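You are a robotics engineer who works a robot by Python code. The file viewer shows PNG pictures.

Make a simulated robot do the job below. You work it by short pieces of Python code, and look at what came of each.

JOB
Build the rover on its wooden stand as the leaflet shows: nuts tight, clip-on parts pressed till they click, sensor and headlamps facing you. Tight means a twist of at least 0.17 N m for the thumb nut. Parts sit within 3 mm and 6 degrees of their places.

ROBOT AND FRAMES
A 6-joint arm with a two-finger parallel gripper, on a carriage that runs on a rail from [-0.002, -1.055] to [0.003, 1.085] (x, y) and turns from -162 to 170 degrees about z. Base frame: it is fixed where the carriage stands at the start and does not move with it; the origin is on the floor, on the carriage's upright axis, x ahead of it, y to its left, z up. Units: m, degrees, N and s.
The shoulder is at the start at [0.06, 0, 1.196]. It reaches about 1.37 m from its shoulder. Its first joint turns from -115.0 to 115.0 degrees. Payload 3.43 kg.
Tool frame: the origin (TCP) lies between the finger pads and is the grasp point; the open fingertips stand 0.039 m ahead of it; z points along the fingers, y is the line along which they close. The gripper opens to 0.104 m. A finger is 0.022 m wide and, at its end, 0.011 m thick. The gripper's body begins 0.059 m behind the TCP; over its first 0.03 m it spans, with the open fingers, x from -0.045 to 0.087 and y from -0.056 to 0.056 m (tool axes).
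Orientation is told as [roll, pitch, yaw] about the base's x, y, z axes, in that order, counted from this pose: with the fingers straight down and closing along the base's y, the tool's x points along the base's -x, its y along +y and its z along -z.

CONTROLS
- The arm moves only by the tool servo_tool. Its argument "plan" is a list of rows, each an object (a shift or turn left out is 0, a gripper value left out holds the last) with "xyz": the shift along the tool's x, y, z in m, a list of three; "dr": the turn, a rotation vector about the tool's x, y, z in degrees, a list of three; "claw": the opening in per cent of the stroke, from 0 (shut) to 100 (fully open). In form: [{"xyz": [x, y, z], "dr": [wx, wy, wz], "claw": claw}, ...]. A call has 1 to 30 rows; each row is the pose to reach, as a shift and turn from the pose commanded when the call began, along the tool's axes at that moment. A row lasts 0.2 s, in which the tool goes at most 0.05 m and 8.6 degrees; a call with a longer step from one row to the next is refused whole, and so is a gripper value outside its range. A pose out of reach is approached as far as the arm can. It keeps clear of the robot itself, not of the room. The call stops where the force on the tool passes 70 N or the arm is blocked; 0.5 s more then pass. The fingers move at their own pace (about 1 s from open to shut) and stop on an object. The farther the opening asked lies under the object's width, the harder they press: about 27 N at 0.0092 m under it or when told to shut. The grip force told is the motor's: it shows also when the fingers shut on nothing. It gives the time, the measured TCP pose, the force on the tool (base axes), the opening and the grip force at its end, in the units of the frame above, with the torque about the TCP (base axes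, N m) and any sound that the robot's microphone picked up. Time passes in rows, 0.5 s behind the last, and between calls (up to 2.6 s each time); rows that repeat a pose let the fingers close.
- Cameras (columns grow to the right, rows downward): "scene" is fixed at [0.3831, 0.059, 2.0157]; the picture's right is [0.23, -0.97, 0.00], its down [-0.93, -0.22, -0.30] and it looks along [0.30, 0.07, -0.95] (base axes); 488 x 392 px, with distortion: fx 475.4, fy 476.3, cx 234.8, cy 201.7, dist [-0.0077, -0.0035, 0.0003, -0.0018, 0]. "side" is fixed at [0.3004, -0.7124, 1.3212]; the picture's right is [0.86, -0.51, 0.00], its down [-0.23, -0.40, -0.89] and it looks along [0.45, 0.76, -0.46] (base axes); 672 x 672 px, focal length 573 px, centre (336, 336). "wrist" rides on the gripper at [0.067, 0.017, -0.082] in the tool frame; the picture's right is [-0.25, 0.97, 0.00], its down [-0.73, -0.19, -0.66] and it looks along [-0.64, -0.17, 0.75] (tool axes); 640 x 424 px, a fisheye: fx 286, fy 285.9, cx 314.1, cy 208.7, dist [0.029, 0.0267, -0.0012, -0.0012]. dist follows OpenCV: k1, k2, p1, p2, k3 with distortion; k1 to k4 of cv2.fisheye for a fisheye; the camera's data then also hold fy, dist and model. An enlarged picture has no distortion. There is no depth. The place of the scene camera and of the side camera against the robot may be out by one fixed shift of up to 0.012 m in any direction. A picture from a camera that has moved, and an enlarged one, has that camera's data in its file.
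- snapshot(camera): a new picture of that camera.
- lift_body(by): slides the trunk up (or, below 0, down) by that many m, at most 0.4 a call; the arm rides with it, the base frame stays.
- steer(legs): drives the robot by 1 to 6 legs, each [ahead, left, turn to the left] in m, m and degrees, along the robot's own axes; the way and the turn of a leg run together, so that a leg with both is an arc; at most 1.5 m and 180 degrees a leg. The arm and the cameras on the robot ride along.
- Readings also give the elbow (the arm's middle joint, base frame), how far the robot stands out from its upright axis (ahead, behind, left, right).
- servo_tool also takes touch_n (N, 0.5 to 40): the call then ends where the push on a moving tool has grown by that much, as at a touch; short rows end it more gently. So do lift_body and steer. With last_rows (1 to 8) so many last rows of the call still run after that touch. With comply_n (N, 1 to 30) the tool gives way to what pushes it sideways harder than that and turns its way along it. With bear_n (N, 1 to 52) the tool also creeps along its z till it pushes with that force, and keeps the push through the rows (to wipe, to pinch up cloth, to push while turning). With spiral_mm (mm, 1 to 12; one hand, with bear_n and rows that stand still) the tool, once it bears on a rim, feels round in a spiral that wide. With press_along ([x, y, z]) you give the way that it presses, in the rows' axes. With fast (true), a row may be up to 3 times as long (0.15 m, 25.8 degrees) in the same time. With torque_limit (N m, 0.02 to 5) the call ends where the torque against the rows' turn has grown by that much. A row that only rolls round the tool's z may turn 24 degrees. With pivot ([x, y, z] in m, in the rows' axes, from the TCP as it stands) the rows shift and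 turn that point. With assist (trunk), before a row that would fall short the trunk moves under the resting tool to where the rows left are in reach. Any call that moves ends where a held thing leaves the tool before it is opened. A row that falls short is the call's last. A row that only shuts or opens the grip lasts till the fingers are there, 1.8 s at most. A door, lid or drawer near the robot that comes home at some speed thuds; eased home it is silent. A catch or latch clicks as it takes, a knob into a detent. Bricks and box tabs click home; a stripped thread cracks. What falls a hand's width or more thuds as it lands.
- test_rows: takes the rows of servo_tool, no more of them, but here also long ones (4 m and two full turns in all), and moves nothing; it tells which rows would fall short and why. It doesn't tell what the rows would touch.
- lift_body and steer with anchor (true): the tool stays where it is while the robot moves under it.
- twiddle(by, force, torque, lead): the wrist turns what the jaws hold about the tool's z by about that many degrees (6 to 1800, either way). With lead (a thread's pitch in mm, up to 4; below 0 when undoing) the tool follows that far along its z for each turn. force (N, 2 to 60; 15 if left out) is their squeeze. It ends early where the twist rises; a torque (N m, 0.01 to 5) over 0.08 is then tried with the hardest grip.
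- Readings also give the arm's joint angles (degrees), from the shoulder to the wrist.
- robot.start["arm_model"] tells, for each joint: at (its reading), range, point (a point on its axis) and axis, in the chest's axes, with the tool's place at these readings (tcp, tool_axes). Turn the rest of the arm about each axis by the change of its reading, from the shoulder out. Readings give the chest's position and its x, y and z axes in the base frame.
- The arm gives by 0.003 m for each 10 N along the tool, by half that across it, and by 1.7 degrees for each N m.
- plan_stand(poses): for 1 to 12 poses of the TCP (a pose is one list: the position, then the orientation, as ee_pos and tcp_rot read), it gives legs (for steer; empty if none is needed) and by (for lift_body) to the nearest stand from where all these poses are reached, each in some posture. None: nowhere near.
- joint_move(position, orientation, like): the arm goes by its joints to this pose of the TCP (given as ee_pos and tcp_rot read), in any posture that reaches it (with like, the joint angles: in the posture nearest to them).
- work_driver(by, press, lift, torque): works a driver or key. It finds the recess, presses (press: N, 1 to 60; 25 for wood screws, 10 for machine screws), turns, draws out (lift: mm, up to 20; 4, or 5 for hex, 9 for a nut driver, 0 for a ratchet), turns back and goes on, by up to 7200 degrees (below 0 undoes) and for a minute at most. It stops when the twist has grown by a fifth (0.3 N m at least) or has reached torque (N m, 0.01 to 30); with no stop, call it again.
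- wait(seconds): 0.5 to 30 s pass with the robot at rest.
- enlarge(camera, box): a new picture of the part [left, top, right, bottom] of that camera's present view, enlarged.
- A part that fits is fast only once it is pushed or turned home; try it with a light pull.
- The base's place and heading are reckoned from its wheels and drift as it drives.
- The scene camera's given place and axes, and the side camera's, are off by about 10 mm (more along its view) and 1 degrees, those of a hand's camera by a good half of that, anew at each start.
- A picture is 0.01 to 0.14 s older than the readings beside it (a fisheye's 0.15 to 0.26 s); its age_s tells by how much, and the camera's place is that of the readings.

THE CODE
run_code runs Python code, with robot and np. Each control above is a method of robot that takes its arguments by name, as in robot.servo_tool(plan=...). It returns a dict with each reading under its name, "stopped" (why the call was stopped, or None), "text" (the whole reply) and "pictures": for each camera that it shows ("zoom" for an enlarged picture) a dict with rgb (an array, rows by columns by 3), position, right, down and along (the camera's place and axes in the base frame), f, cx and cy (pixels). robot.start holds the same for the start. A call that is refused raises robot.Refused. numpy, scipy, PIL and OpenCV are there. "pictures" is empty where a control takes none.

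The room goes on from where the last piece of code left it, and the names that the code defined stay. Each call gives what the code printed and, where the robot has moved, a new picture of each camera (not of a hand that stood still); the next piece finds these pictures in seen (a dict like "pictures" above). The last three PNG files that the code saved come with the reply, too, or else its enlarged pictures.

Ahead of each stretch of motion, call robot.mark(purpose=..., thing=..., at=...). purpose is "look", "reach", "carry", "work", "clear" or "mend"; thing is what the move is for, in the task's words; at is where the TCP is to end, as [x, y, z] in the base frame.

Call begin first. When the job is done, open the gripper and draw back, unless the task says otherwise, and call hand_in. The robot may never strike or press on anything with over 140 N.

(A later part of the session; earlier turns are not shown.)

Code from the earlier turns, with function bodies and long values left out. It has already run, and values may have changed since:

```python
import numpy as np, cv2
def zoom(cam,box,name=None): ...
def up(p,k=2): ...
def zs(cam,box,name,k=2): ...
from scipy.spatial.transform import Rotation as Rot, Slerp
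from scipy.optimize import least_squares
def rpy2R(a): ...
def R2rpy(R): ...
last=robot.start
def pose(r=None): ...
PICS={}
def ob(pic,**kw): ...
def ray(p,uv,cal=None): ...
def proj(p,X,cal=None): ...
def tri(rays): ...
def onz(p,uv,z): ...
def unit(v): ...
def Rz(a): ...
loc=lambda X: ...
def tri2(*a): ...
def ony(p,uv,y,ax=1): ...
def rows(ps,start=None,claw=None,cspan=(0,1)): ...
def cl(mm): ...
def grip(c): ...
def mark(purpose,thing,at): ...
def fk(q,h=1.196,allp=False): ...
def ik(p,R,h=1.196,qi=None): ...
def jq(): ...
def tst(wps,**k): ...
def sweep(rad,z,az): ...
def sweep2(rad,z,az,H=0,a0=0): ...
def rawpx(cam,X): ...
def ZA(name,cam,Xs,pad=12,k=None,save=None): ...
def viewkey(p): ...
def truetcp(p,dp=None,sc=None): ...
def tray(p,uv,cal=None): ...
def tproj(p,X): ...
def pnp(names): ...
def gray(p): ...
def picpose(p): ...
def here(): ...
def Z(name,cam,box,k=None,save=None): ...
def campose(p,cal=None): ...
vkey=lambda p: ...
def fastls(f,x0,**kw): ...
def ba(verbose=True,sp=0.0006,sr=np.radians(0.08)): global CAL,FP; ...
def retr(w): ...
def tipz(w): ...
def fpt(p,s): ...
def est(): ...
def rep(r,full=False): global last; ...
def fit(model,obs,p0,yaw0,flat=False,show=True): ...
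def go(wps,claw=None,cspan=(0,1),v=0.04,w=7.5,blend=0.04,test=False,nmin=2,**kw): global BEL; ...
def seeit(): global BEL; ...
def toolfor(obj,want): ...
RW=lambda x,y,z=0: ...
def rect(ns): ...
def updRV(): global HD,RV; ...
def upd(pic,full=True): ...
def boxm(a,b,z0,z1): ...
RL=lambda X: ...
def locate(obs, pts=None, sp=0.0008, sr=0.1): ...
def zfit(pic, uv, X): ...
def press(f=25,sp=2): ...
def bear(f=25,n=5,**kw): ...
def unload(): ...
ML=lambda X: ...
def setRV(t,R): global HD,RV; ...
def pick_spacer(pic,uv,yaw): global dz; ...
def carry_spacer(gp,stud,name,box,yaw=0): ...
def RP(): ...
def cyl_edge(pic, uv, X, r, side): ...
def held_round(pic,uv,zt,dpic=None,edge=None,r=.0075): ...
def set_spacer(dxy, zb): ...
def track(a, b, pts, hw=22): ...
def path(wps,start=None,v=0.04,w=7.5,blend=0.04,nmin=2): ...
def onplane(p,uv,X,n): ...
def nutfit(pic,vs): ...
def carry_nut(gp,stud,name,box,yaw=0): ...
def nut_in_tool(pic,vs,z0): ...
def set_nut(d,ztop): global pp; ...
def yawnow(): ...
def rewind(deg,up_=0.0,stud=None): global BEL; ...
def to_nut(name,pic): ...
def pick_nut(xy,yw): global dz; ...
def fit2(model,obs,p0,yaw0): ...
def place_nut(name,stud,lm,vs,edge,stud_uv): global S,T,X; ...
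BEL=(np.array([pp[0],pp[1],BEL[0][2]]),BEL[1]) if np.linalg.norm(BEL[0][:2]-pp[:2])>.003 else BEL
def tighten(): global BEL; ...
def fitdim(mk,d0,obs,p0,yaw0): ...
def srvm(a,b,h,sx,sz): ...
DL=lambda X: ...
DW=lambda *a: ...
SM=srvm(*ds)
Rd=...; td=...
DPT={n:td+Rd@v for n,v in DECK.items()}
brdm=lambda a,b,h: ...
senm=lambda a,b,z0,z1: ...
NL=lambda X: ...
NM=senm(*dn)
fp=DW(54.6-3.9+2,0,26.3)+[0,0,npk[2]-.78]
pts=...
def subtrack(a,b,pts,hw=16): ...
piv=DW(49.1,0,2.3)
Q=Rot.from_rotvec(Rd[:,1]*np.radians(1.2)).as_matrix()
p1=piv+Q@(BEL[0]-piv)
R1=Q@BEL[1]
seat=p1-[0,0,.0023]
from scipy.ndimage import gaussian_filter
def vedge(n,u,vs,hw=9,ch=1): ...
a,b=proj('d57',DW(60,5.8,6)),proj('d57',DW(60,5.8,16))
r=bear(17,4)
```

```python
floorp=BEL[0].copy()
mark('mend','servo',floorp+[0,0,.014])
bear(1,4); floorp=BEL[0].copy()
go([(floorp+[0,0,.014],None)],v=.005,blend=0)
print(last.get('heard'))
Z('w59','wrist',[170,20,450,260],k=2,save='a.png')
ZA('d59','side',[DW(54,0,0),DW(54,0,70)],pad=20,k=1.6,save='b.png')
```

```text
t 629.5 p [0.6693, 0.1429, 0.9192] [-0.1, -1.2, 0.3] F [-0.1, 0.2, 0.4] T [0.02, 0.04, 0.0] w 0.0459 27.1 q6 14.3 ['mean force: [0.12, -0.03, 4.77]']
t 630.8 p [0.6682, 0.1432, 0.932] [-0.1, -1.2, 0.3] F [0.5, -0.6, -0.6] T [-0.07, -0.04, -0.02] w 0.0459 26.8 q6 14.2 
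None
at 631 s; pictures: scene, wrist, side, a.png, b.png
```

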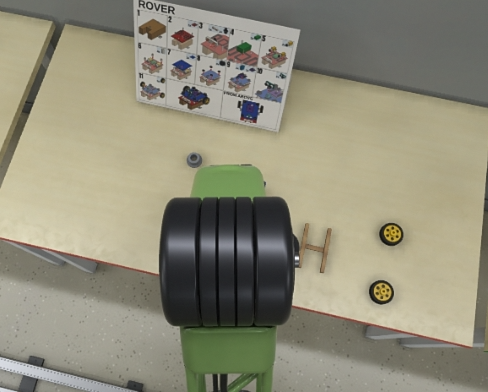

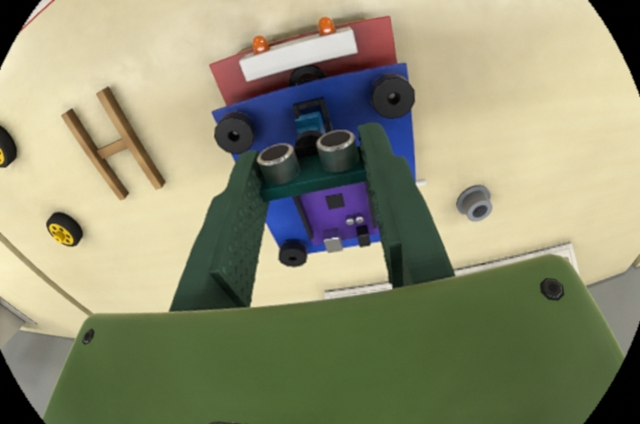

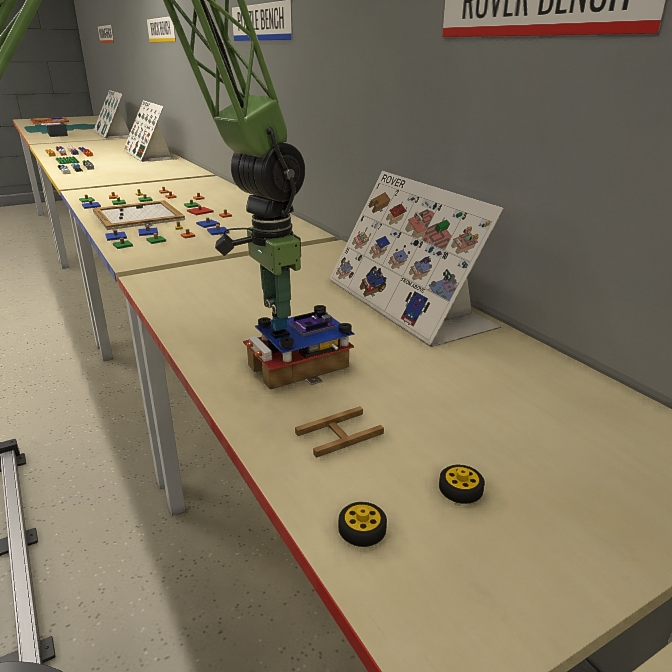

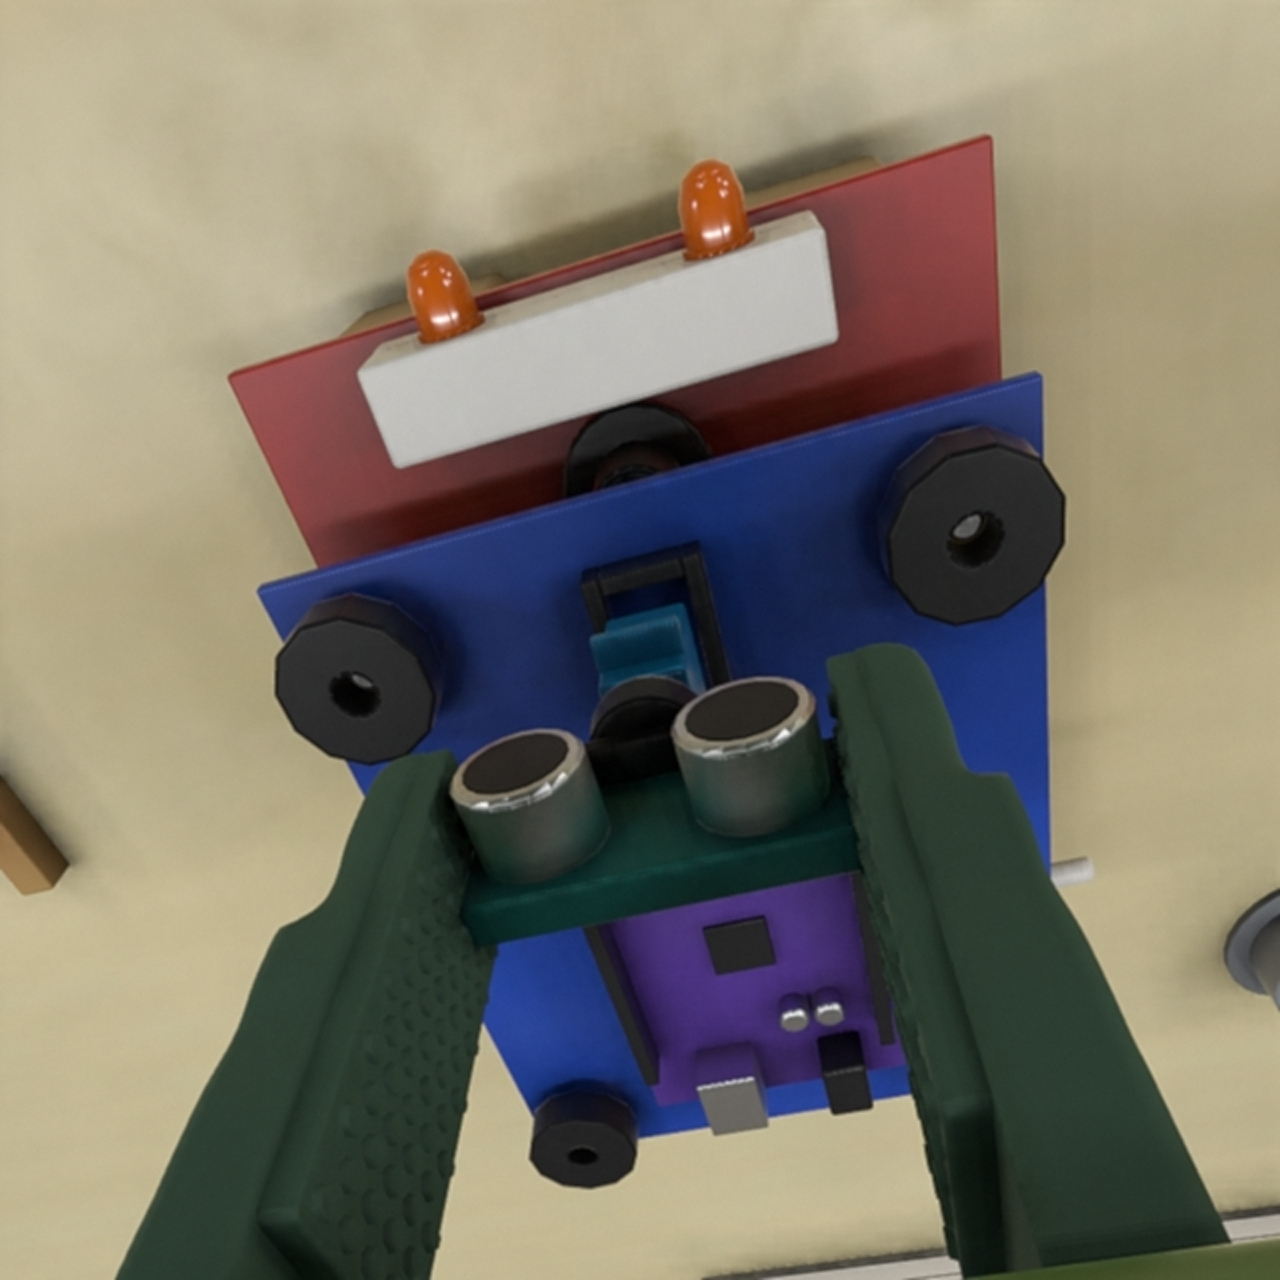

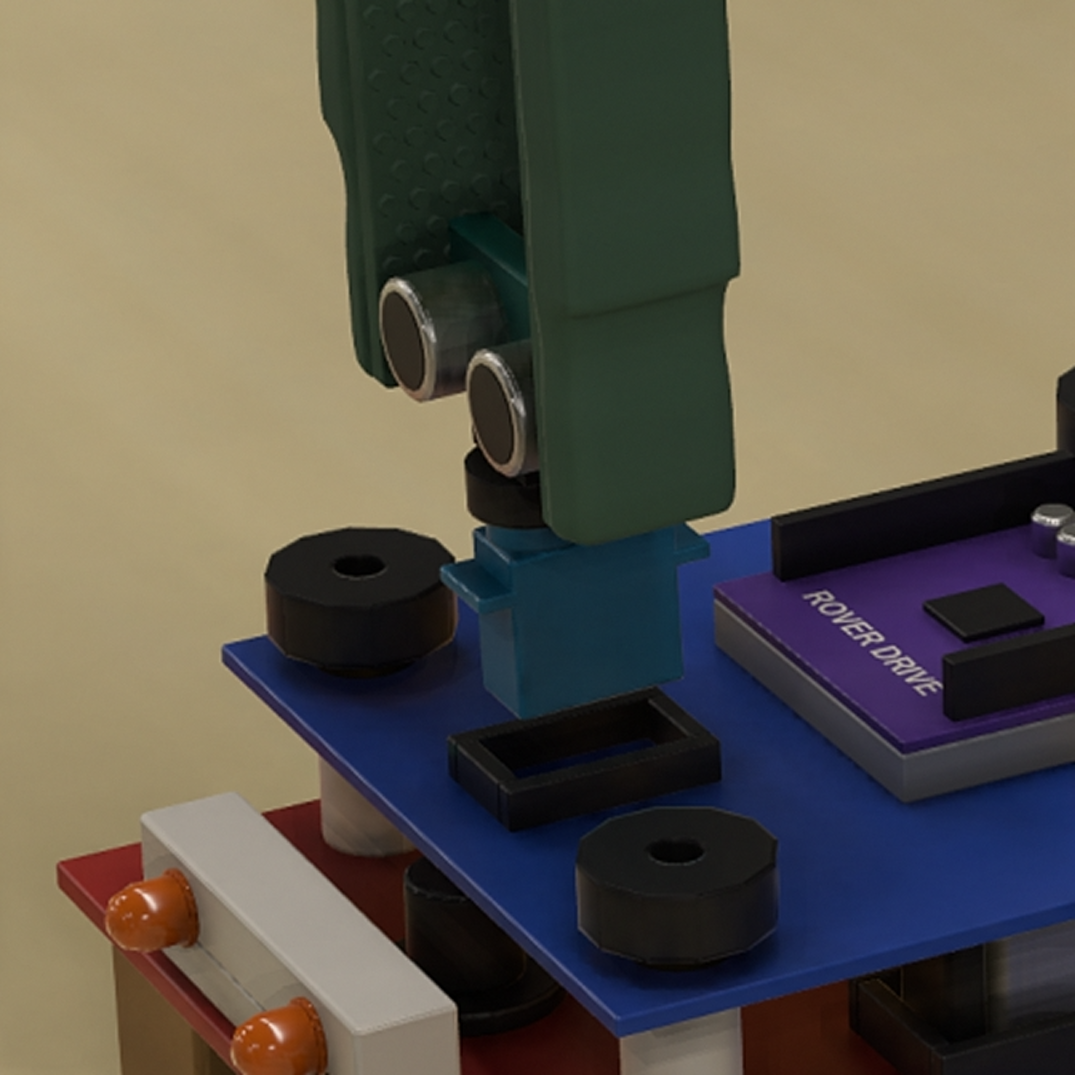

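```python
locate({'w59':{'rc1':(228,378),'rc2':(991,137),'bc3':(259,592),'bc4':(1042,380),'rs2':(967,526)}},{**RP(),**DPT})
SM['tabBL']=np.array([-16.2,5.8,18.])/1000
ob_={'d59':{'bFR':(483,682),'bFL':(522,719),'bBL':(682,678),'tFR':(474,532),'tFL':(511,566),'tBL':(678,526),'tabFR':(441,569),'tabFL':(478,604),'tabBL':(709,542)},'w59':{'bFL':(607,622),'bFR':(683,603),'tabFL':(589,638)}}
tt,RR=fit(SM,ob_,DW(49,0,14),180)
print(DL(tt),np.degrees(Rot.from_matrix(Rd.T@RR).as_rotvec()))
ob_={'d59':{'xR':(403,339),'xL':(492,412),'tFR':(450,223),'tBR':(488,213)},'w59':{'xL':(515,763),'xR':(744,710),'tFL':(464,908),'tBL':(478,947)}}
t2,R2=fit(NM,ob_,fp-[0,0,.02],180)
hub=t2+R2@NM['hub'];print(DL(hub),np.degrees(Rot.from_matrix(Rd.T@R2).as_rotvec()))
```

```text
dp [-0.82 -0.03 -1.97 -0.01  0.03  0.01] []
fit [  0.6732   0.1437   0.8684 179.7787  -1.2732   1.6479] rms 2.4 [('d59', 'tBL', [-6.0, -1.0]), ('w59', 'tabFL', [-2.0, 5.0])]
[48.9698  0.2635 14.1082] [-1.2668  1.6527 -0.4175]
fit [  0.6696   0.1446   0.8941 180.2302  -1.1707  -1.9926] rms 2.8 [('d59', 'xL', [-3.0, 6.0]), ('w59', 'tFL', [-3.0, 5.0])]
[56.3283 -0.604  39.9386] [-1.1703 -1.9927 -0.0048]
at 631 s; pictures: none, as the robot has not moved
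```

```python
from PIL import Image, ImageDraw
ZA('d59z','side',[DW(49,0,10),DW(49,0,40)],pad=14,k=1.0)
I=np.mean([np.array(ZA('tmp','side',[DW(49,0,10),DW(49,0,40)],pad=14,k=1.0)['rgb'],float) for _ in range(6)],0)
def edges_refine(I,pic,segs,k=1):
    pass
from scipy.ndimage import map_coordinates
G=gaussian_filter(I,(1,1,0))
def efit(M,edges,t0,R0,pic,G,hw=5):
    t,R=t0,R0
    for it in range(4):
        obs=[]
        for a,b,s0,s1 in edges:
            for s in np.linspace(s0,s1,14):
                X=M[a]+s*(M[b]-M[a]);u=proj(pic,t+R@X);d=unit(proj(pic,t+R@M[b])-proj(pic,t+R@M[a]));n=np.array([-d[1],d[0]])
                ks=np.arange(-hw,hw+.01,.25);P=u[None]+ks[:,None]*n
                pr=np.mean([[map_coordinates(G[...,c],[(P+j*d)[:,1],(P+j*d)[:,0]],order=1) for c in range(3)] for j in(-2,0,2)],0)
                g=np.linalg.norm(np.gradient(pr,axis=1),axis=0);obs.append((X,u+ks[np.argmax(g)]*n,n,a+b))
        def f(x):
            Rr=Rot.from_rotvec(Rd@np.radians(x[3:])).as_matrix()@R0
            return np.r_[[(proj(pic,t0+x[:3]/1000+Rr@X)-uv)@n for X,uv,n,_ in obs],x[:3]/1.,x[3]/.5,x[4]/5,x[5]/.3]
        s=least_squares(f,np.zeros(6),loss='soft_l1',f_scale=.5);t=t0+s.x[:3]/1000;R=Rot.from_rotvec(Rd@np.radians(s.x[3:])).as_matrix()@R0
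    res=s.fun[:len(obs)].reshape(len(edges),-1)
    for e,r_ in zip(edges,res):print(e[:2],r_.round(1))
    print(DL(t),s.x.round(2));return t,R
t3,R3=efit(SM,[('bFR','tFR',.08,.55),('bBL','tBL',.08,.68),('bFL','bBL',.3,.9),('bFR','bFL',.15,.85)],DW(49,0,14.1),Rd,'tmp',G)
im=Image.fromarray(np.clip((I/255)**.7*300,0,255).astype(np.uint8)).resize((1344,1344),Image.BICUBIC);dr=ImageDraw.Draw(im)
for n in SM: 
    u=proj('tmp',t3+R3@SM[n])*2+.5;dr.ellipse([u[0]-2,u[1]-2,u[0]+2,u[1]+2],fill=(255,0,0))
im.save('a.png')
```

```text
('bFR', 'tFR') [-0.2  0.   0.8  0.5  0.   0.5  0.   0.3  0.8  0.5  0.2 -1.5 -0.8 -1.3]
('bBL', 'tBL') [-0.8 -1.3 -0.8 -0.3 -0.8 -1.3 -0.8 -0.3 -0.8 -0.3 -0.5 -1.   0.2 -0. ]
('bFL', 'bBL') [ 0.6  0.5  0.5  0.8  0.5  0.5  0.   0.   0.5  0.8  0.   0.  -5.   0.8]
('bFR', 'bFL') [-0.2 -0.2 -0.2 -0.2 -0.5 -0.5 -0.5 -0.5 -0.7 -0.5 -0.5 -0.2 -0.5 -0.7]
[52.8697  9.1066 18.6256] [-3.84 -9.12  4.53  0.06  1.45  0.03]
at 631 s; pictures: a.png
```

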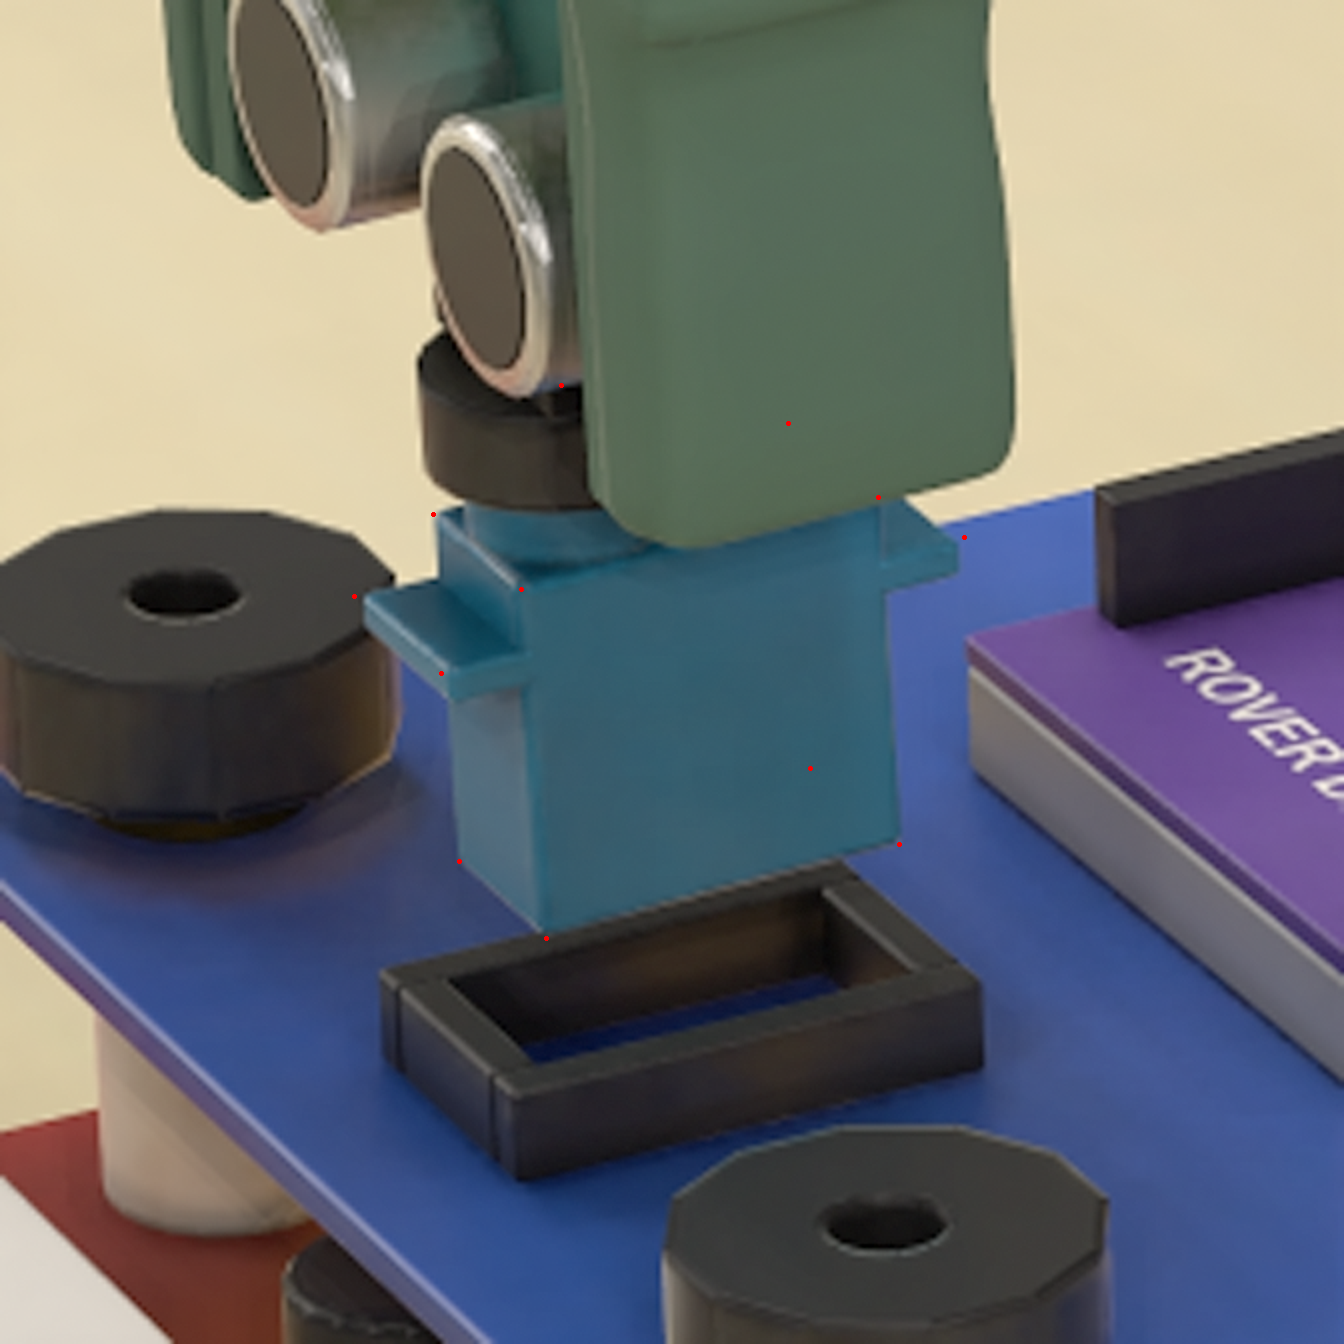

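```python
piv=DW(48.97,.2,14.1);Q=Rot.from_rotvec(Rd[:,1]*np.radians(-1.3)).as_matrix()
p1=piv+Q@(BEL[0]-piv)+Rd@np.array([.00015,-.0001,0]);R1=Q@BEL[1]
seat=p1-[0,0,.0141]
mark('mend','servo',seat)
go([(seat+[0,0,.009],R1),(seat+[0,0,.0025],None)],v=.003,blend=0,touch_n=4)
print(last.get('heard'))
ZA('d60a','side',[DW(54,0,0),DW(54,0,70)],pad=20,k=1.6)
for o in subtrack('d54','d60a',pts[3:6]):print(o)
if not last['stopped']:
    r=bear(10,4);print(r.get('heard'))
ZA('d60','side',[DW(54,0,0),DW(54,0,70)],pad=20,k=1.6,save='b.png')
for o in subtrack('d54','d60',pts[:6]):print(o)
```

```text
t 632.2 p [0.6689, 0.1433, 0.9205] [0.2, -0.1, 0.2] F [0.1, 0.5, -0.6] T [0.04, 0.03, 0.0] w 0.0459 26.8 q6 12.7 
None
(524, 775, 0.44, -0.17, 0.98)
(683, 740, 0.93, -0.17, 0.97)
(485, 735, 1.4, -0.07, 0.98)
t 633.2 p [0.6689, 0.1427, 0.9178] [0.2, -0.1, 0.2] F [-0.6, 0.8, 8.9] T [0.0, -0.01, -0.02] w 0.0459 26.8 q6 12.7 ['mean force: [0.21, -0.25, 6.24]']
None
(447, 662, 1.18, 3.11, 0.95)
(484, 700, 1.85, 3.9, 0.91)
(520, 690, 1.62, 3.38, 0.85)
(524, 775, 0.92, -0.22, 0.97)
(683, 740, 1.06, -0.09, 0.96)
(485, 735, 1.59, 0.18, 0.98)
at 633 s; pictures: scene, wrist, side, b.png
```

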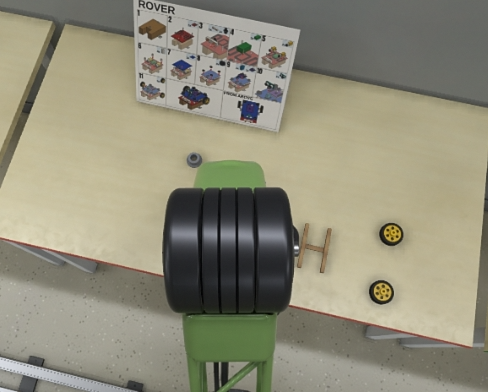

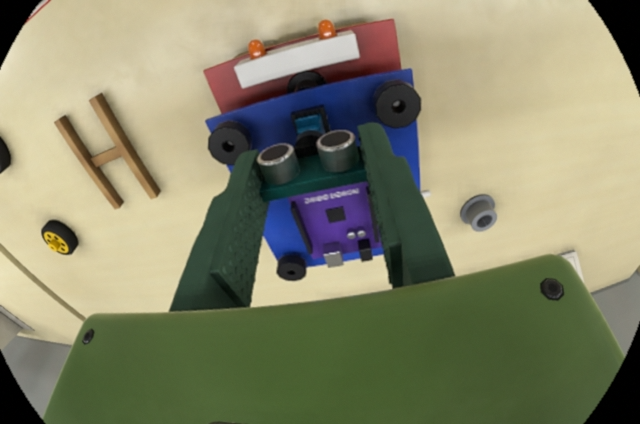

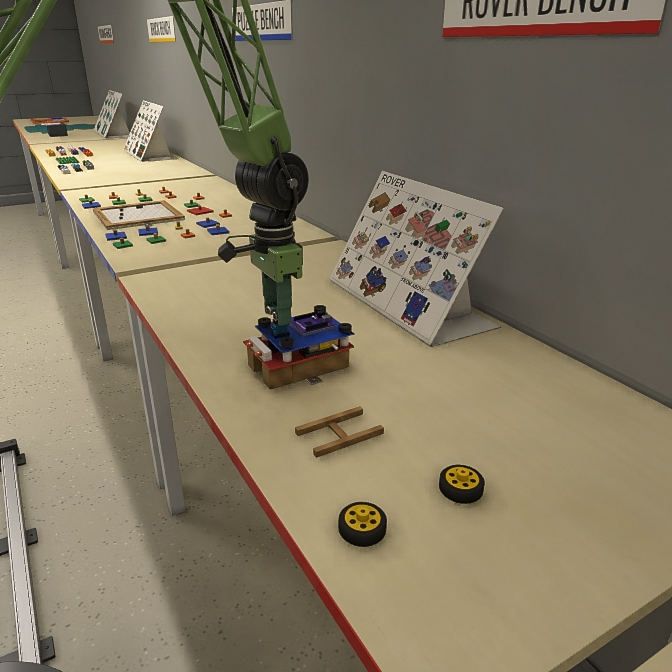

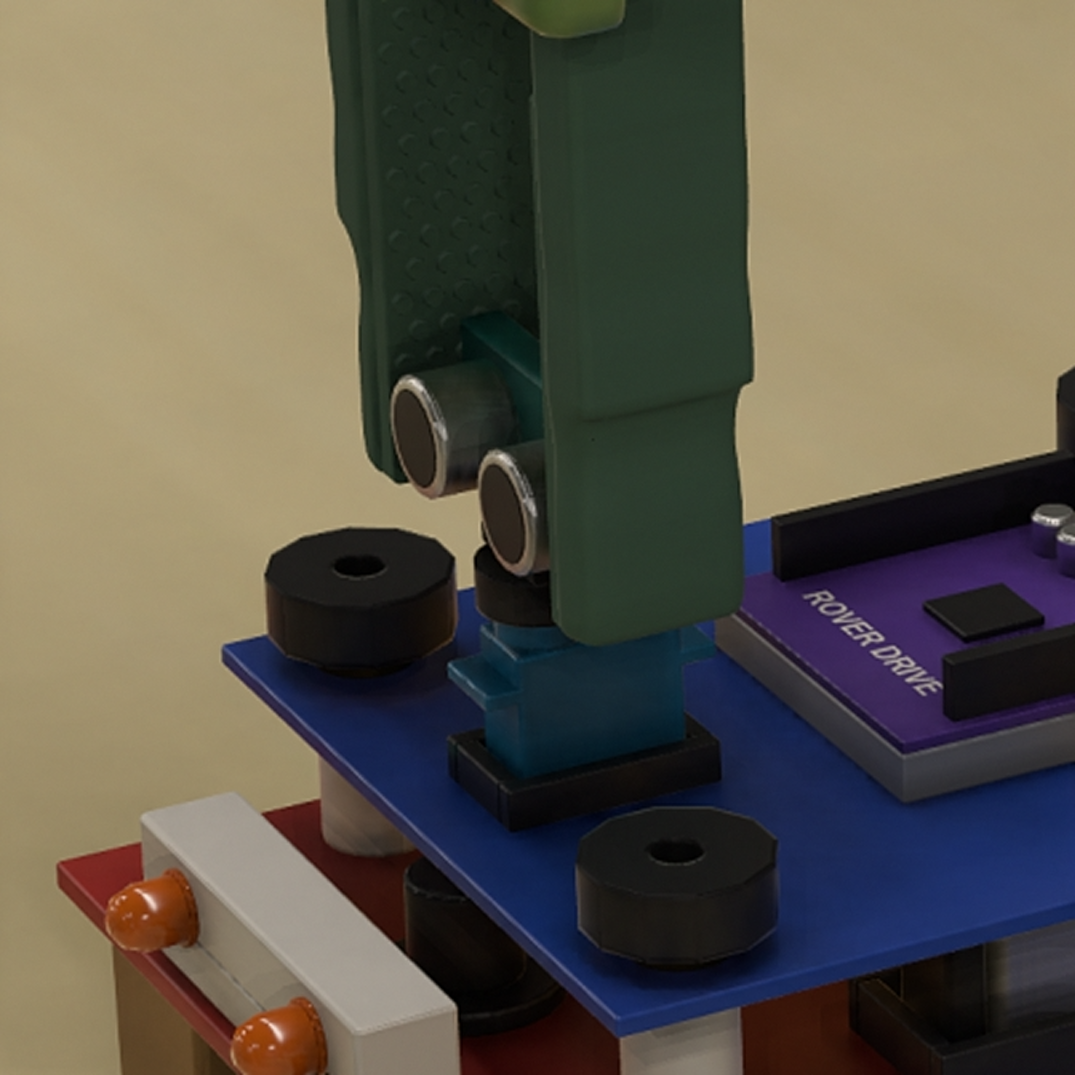

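```python
mark('work','servo',BEL[0])
r=bear(25,4);print(r.get('heard'))
ZA('d61','side',[DW(54,0,0),DW(54,0,70)],pad=20,k=1.6,save='b.png')
for o in subtrack('d54','d61',pts[:6]):print(o)
```

```text
t 634.2 p [0.6688, 0.1427, 0.9176] [0.3, -0.2, 0.2] F [0.4, -0.2, 25.3] T [0.01, 0.03, -0.02] w 0.0459 27.0 q6 12.7 ['mean force: [-0.35, -0.13, 21.39]']
None
(447, 662, 1.39, 4.92, 0.94)
(484, 700, 1.07, 5.1, 0.91)
(520, 690, 0.88, 4.84, 0.86)
(524, 775, 1.09, -0.2, 0.97)
(683, 740, 0.8, -0.12, 0.96)
(485, 735, 1.44, 0.02, 0.98)
at 634 s; pictures: scene, wrist, side, b.png
```

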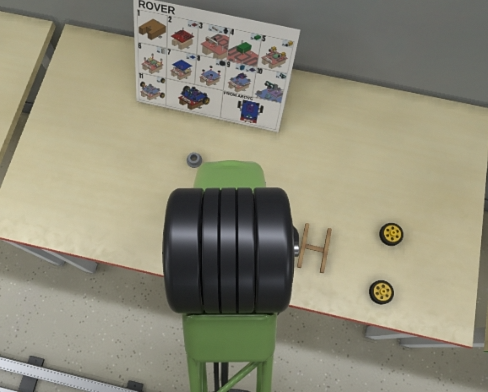

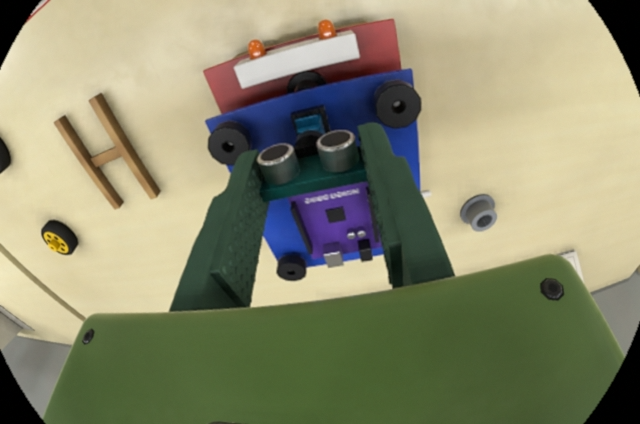

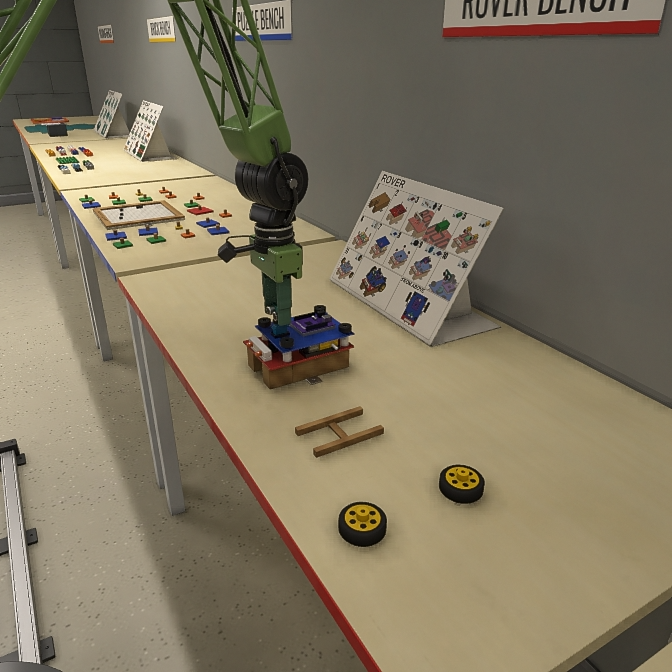

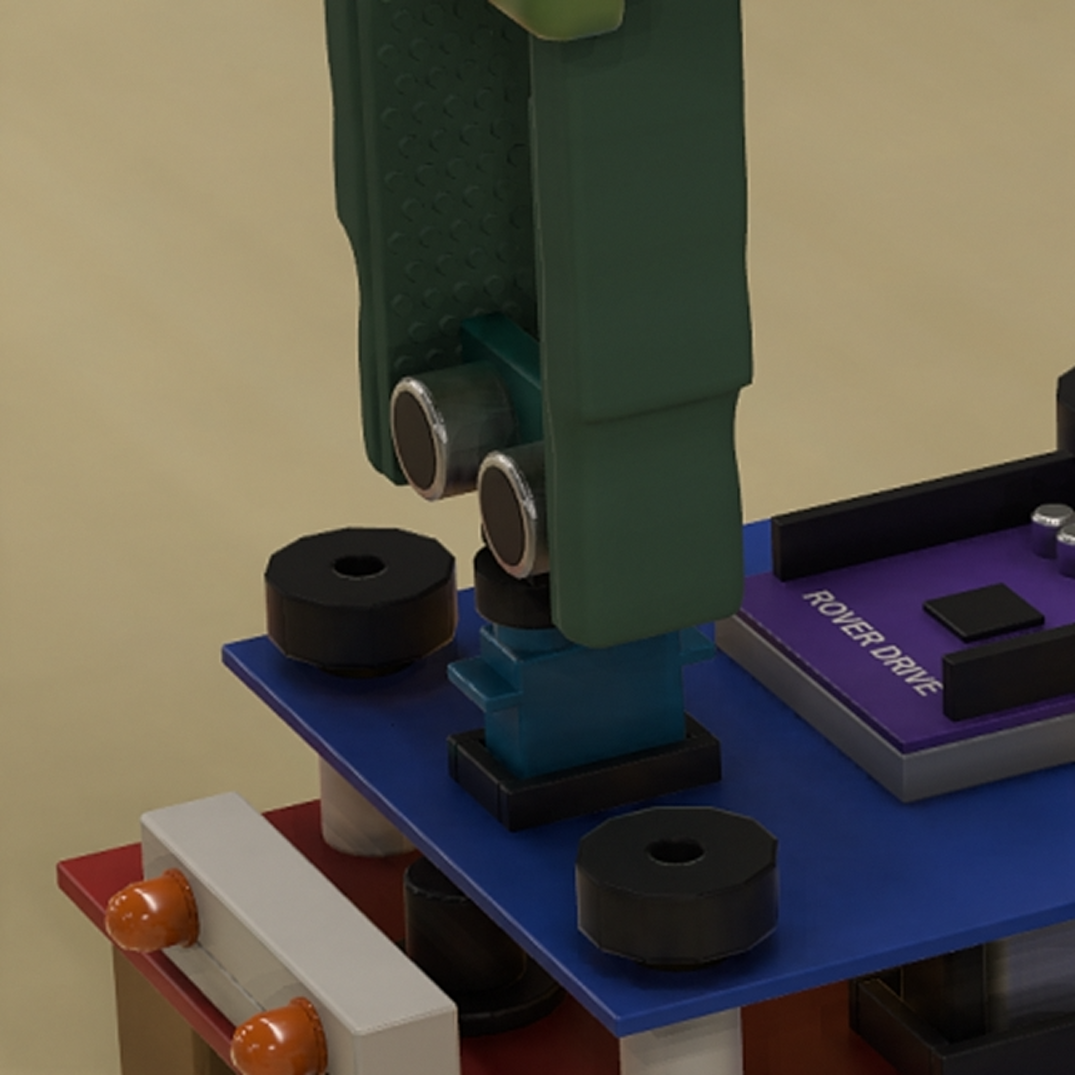

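```python
mark('mend','servo',BEL[0]+[0,0,.03])
bear(1,4); floorp=BEL[0].copy(); Rf=BEL[1]
go([(floorp+[0,0,.003],None)],v=.001,blend=0,touch_n=2.5)
ZA('d62','side',[DW(54,0,0),DW(54,0,70)],pad=20,k=1.6,save='b.png')
for o in subtrack('d54','d62',pts):print(o)
```

```text
t 635.3 p [0.6689, 0.1427, 0.9183] [0.2, -0.1, 0.2] F [0.9, 0.2, 0.0] T [0.0, 0.0, -0.01] w 0.0459 26.3 q6 12.7 ['mean force: [0.27, -0.15, 6.2]']
t 636.7 p [0.6721, 0.1428, 0.9212] [0.2, -0.1, 0.2] F [0.0, -0.5, 0.2] T [-0.03, -0.02, 0.0] w 0.0459 26.9 q6 12.7 
(447, 662, 6.56, -10.0, 0.59)
(484, 700, 6.54, -10.0, 0.6)
(520, 690, 1.02, -10.0, 0.49)
(524, 775, 0.96, -0.34, 0.97)
(683, 740, 0.91, -0.04, 0.97)
(485, 735, 1.67, 0.21, 0.98)
(512, 826, 0.07, 0.13, 0.99)
(720, 738, -0.02, 0.04, 0.99)
(448, 738, -0.02, 0.03, 0.99)
(617, 1020, -0.13, 0.04, 1.0)
(223, 645, 0.01, -0.07, 1.0)
(905, 750, 0.0, -0.0, 0.99)
(358, 565, 0.14, -0.07, 1.0)
(676, 850, -0.04, -0.01, 0.99)
(57, 865, 0.0, -0.06, 1.0)
(350, 1025, -0.13, 0.09, 1.0)
at 637 s; pictures: scene, wrist, side, b.png
```

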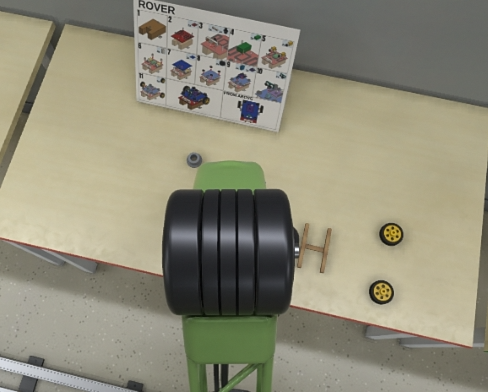

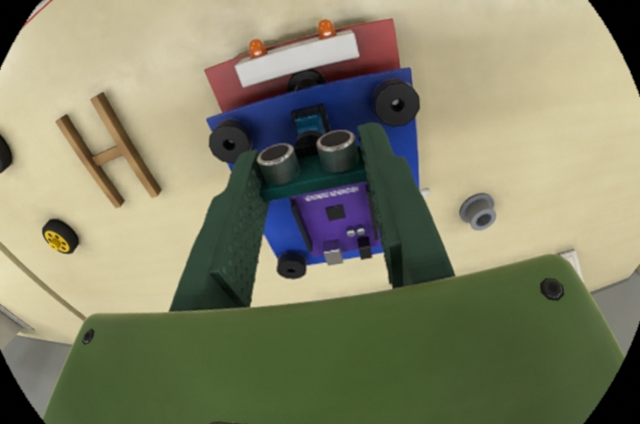

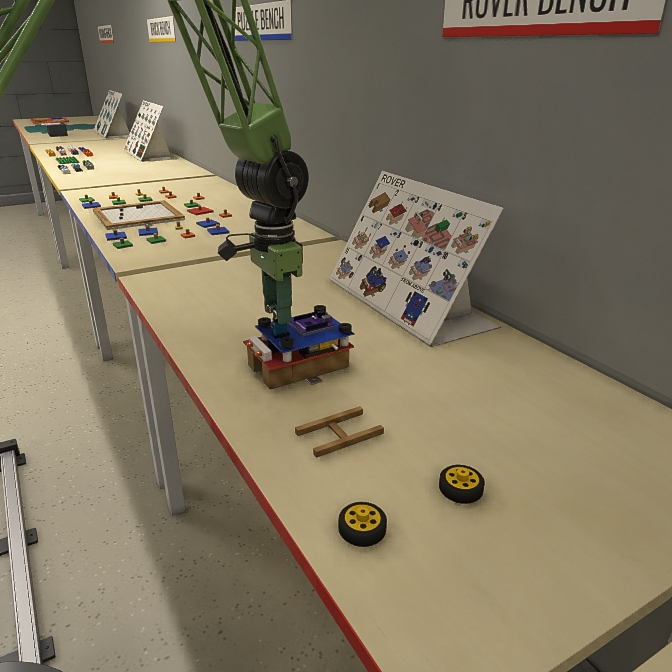

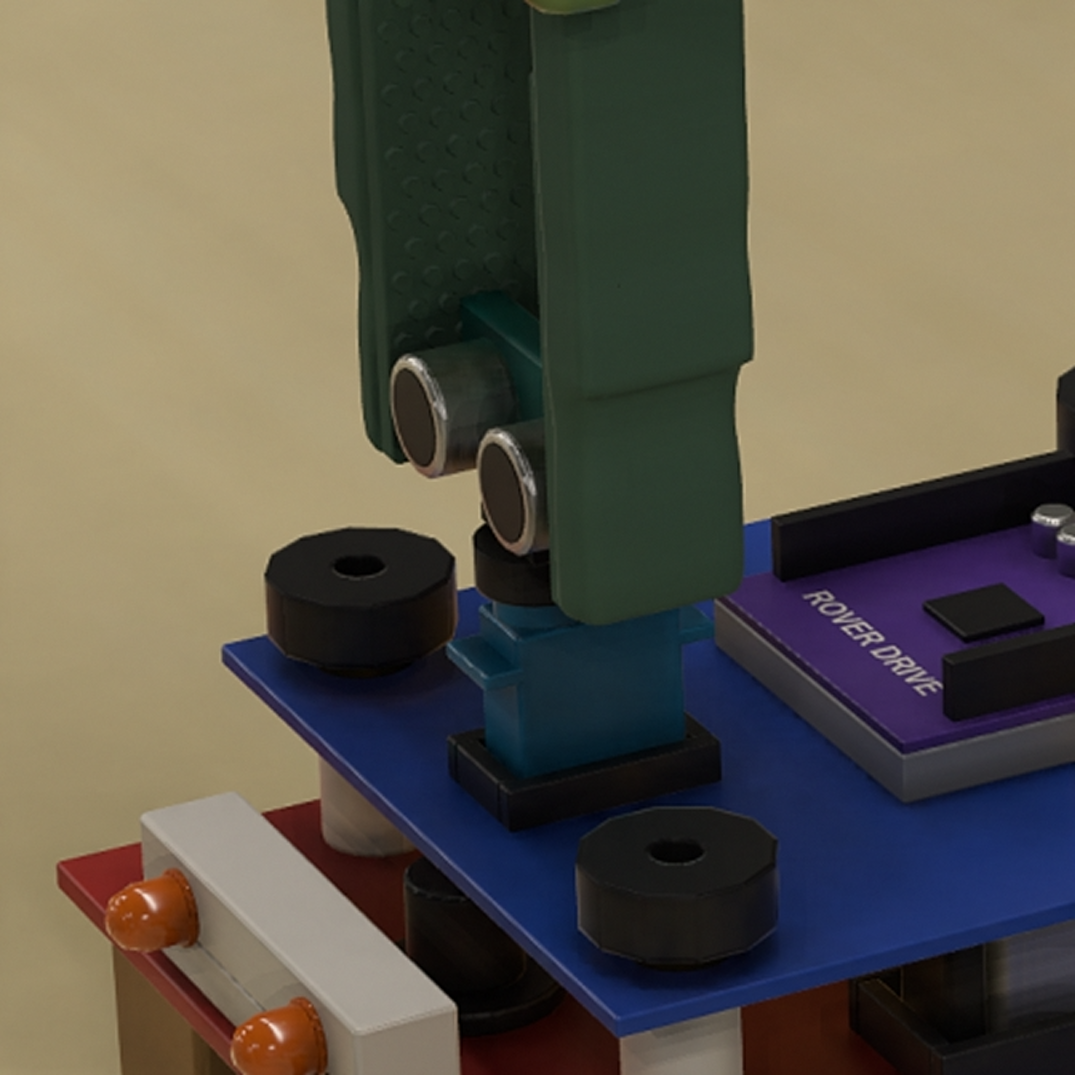

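```python
go([(floorp+[0,0,.032],None)],v=.012,blend=0)
print(last.get('heard'))
go([(floorp+[0,0,.009],None)],v=.012,blend=0)
go([(floorp+[0,0,-.0022],None)],v=.003,blend=0,touch_n=6)
print(last.get('heard'))
ZA('d63','side',[DW(54,0,0),DW(54,0,70)],pad=20,k=1.6,save='b.png')
for o in subtrack('d54','d63',pts[:6]):print(o)
```

```text
t 638.3 p [0.6696, 0.1429, 0.9504] [0.2, -0.1, 0.2] F [-0.4, 0.4, -0.3] T [0.01, -0.01, 0.0] w 0.0459 26.7 q6 12.7 
None
t 639.4 p [0.6699, 0.1419, 0.9273] [0.2, -0.1, 0.2] F [-0.4, 0.0, -0.1] T [0.03, 0.0, -0.02] w 0.0459 27.0 q6 12.7 
t 641.1 p [0.6693, 0.1424, 0.9191] [0.2, -0.1, 0.2] F [0.1, 0.4, 1.2] T [0.0, -0.02, -0.02] w 0.0459 27.0 q6 12.7 ["stopped in row 6: the force on the tool changed by as much as was asked; the commanded pose now lies on the row's line, as far along as the tool got"]
None
(447, 662, 2.04, 1.64, 0.92)
(484, 700, 2.23, 1.79, 0.9)
(520, 690, 2.83, 2.04, 0.83)
(524, 775, 0.86, -0.26, 0.97)
(683, 740, 1.82, -0.1, 0.95)
(485, 735, 2.18, 0.07, 0.98)
at 641 s; pictures: scene, wrist, side, b.png
```

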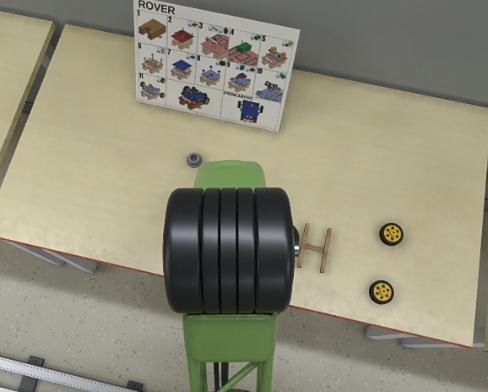

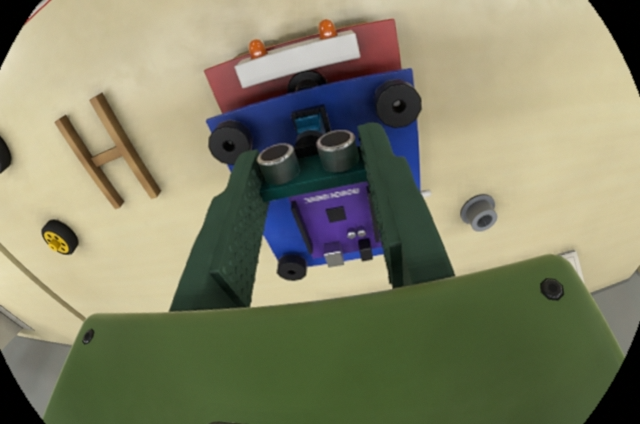

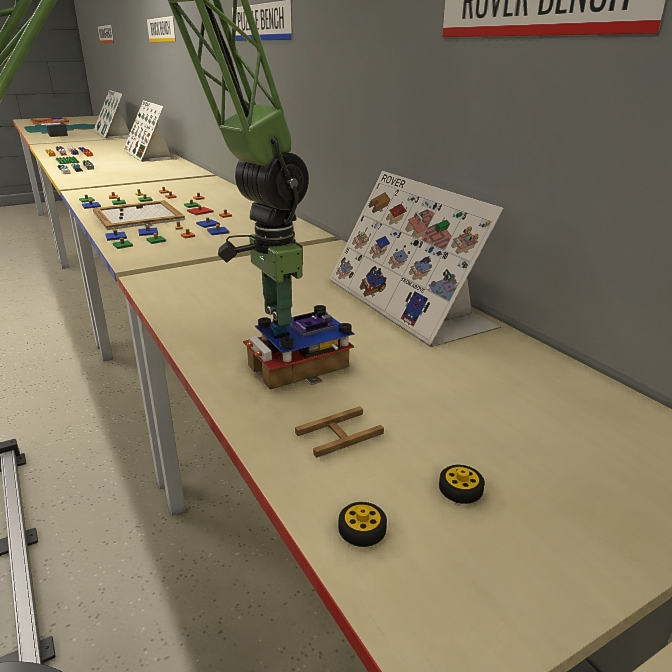

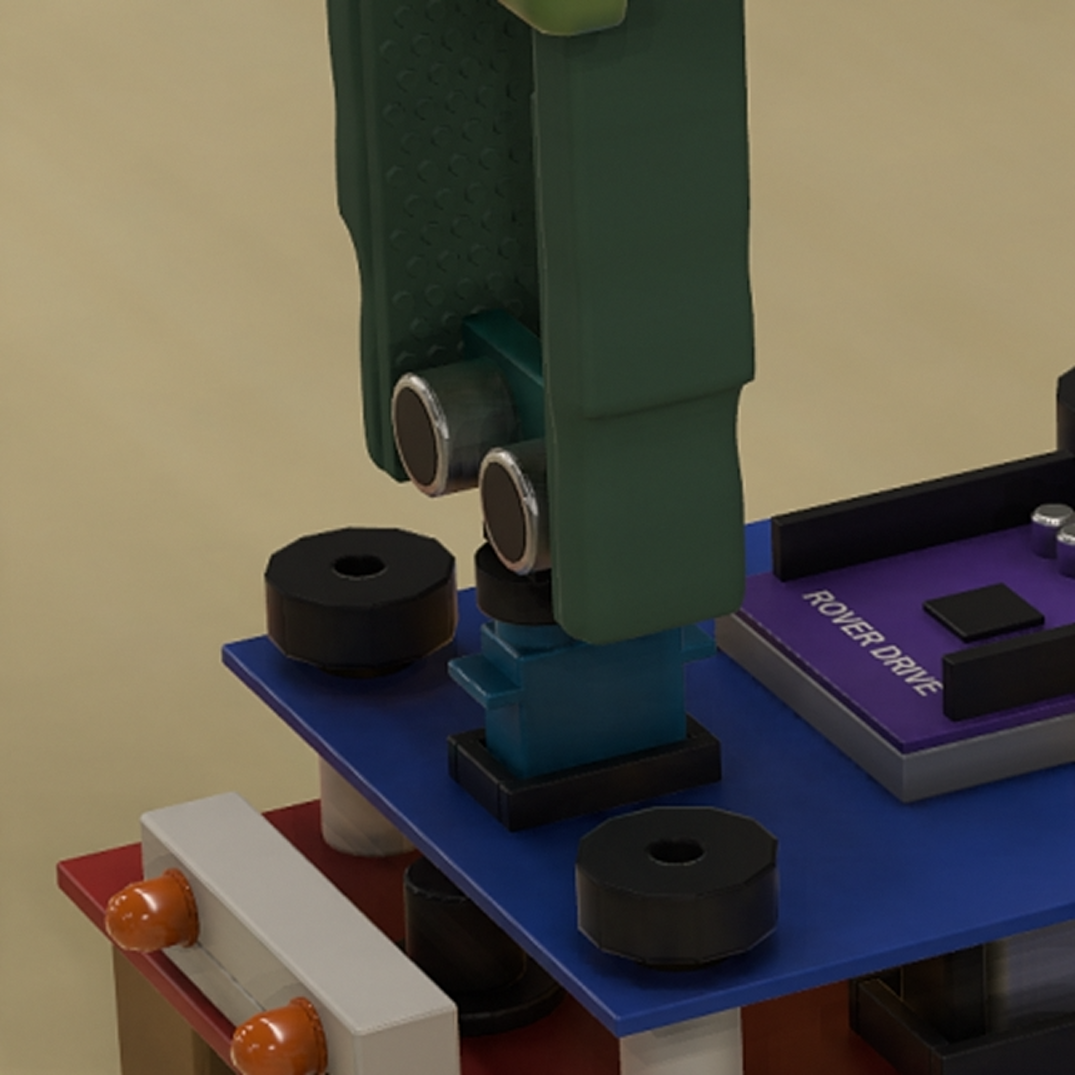

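```python
mark('mend','servo',DW(34.2,0,31))
grip(cl(53))
p0=BEL[0].copy();print(DL(p0))
g1=p0+Rd@np.array([(34.2-DL(p0)[0])/1000,0,0]);gs=np.array([g1[0],g1[1],td[2]+.0085+tipz(.0117)])
go([(g1,None)],v=.008,blend=0)
ZA('d64','side',[DW(44,0,0),DW(44,0,70)],pad=20,k=1.6,save='b.png')
Z('w64','wrist',[170,20,450,260],k=2,save='a.png')
```

```text
t 641.8 p [0.6693, 0.1424, 0.9191] [0.2, -0.1, 0.2] F [0.0, 0.0, -0.2] T [0.0, 0.01, -0.01] w 0.053 0.0 q6 12.7 ['mean force: [0.35, 0.36, 0.19]']
[52.2279 -0.024  64.5984]
t 643.0 p [0.6873, 0.1422, 0.9185] [0.2, 0.0, 0.2] F [-0.1, -0.3, -0.3] T [0.02, -0.02, 0.0] w 0.053 0.0 q6 12.3
at 643 s; pictures: scene, wrist, side, b.png, a.png
```

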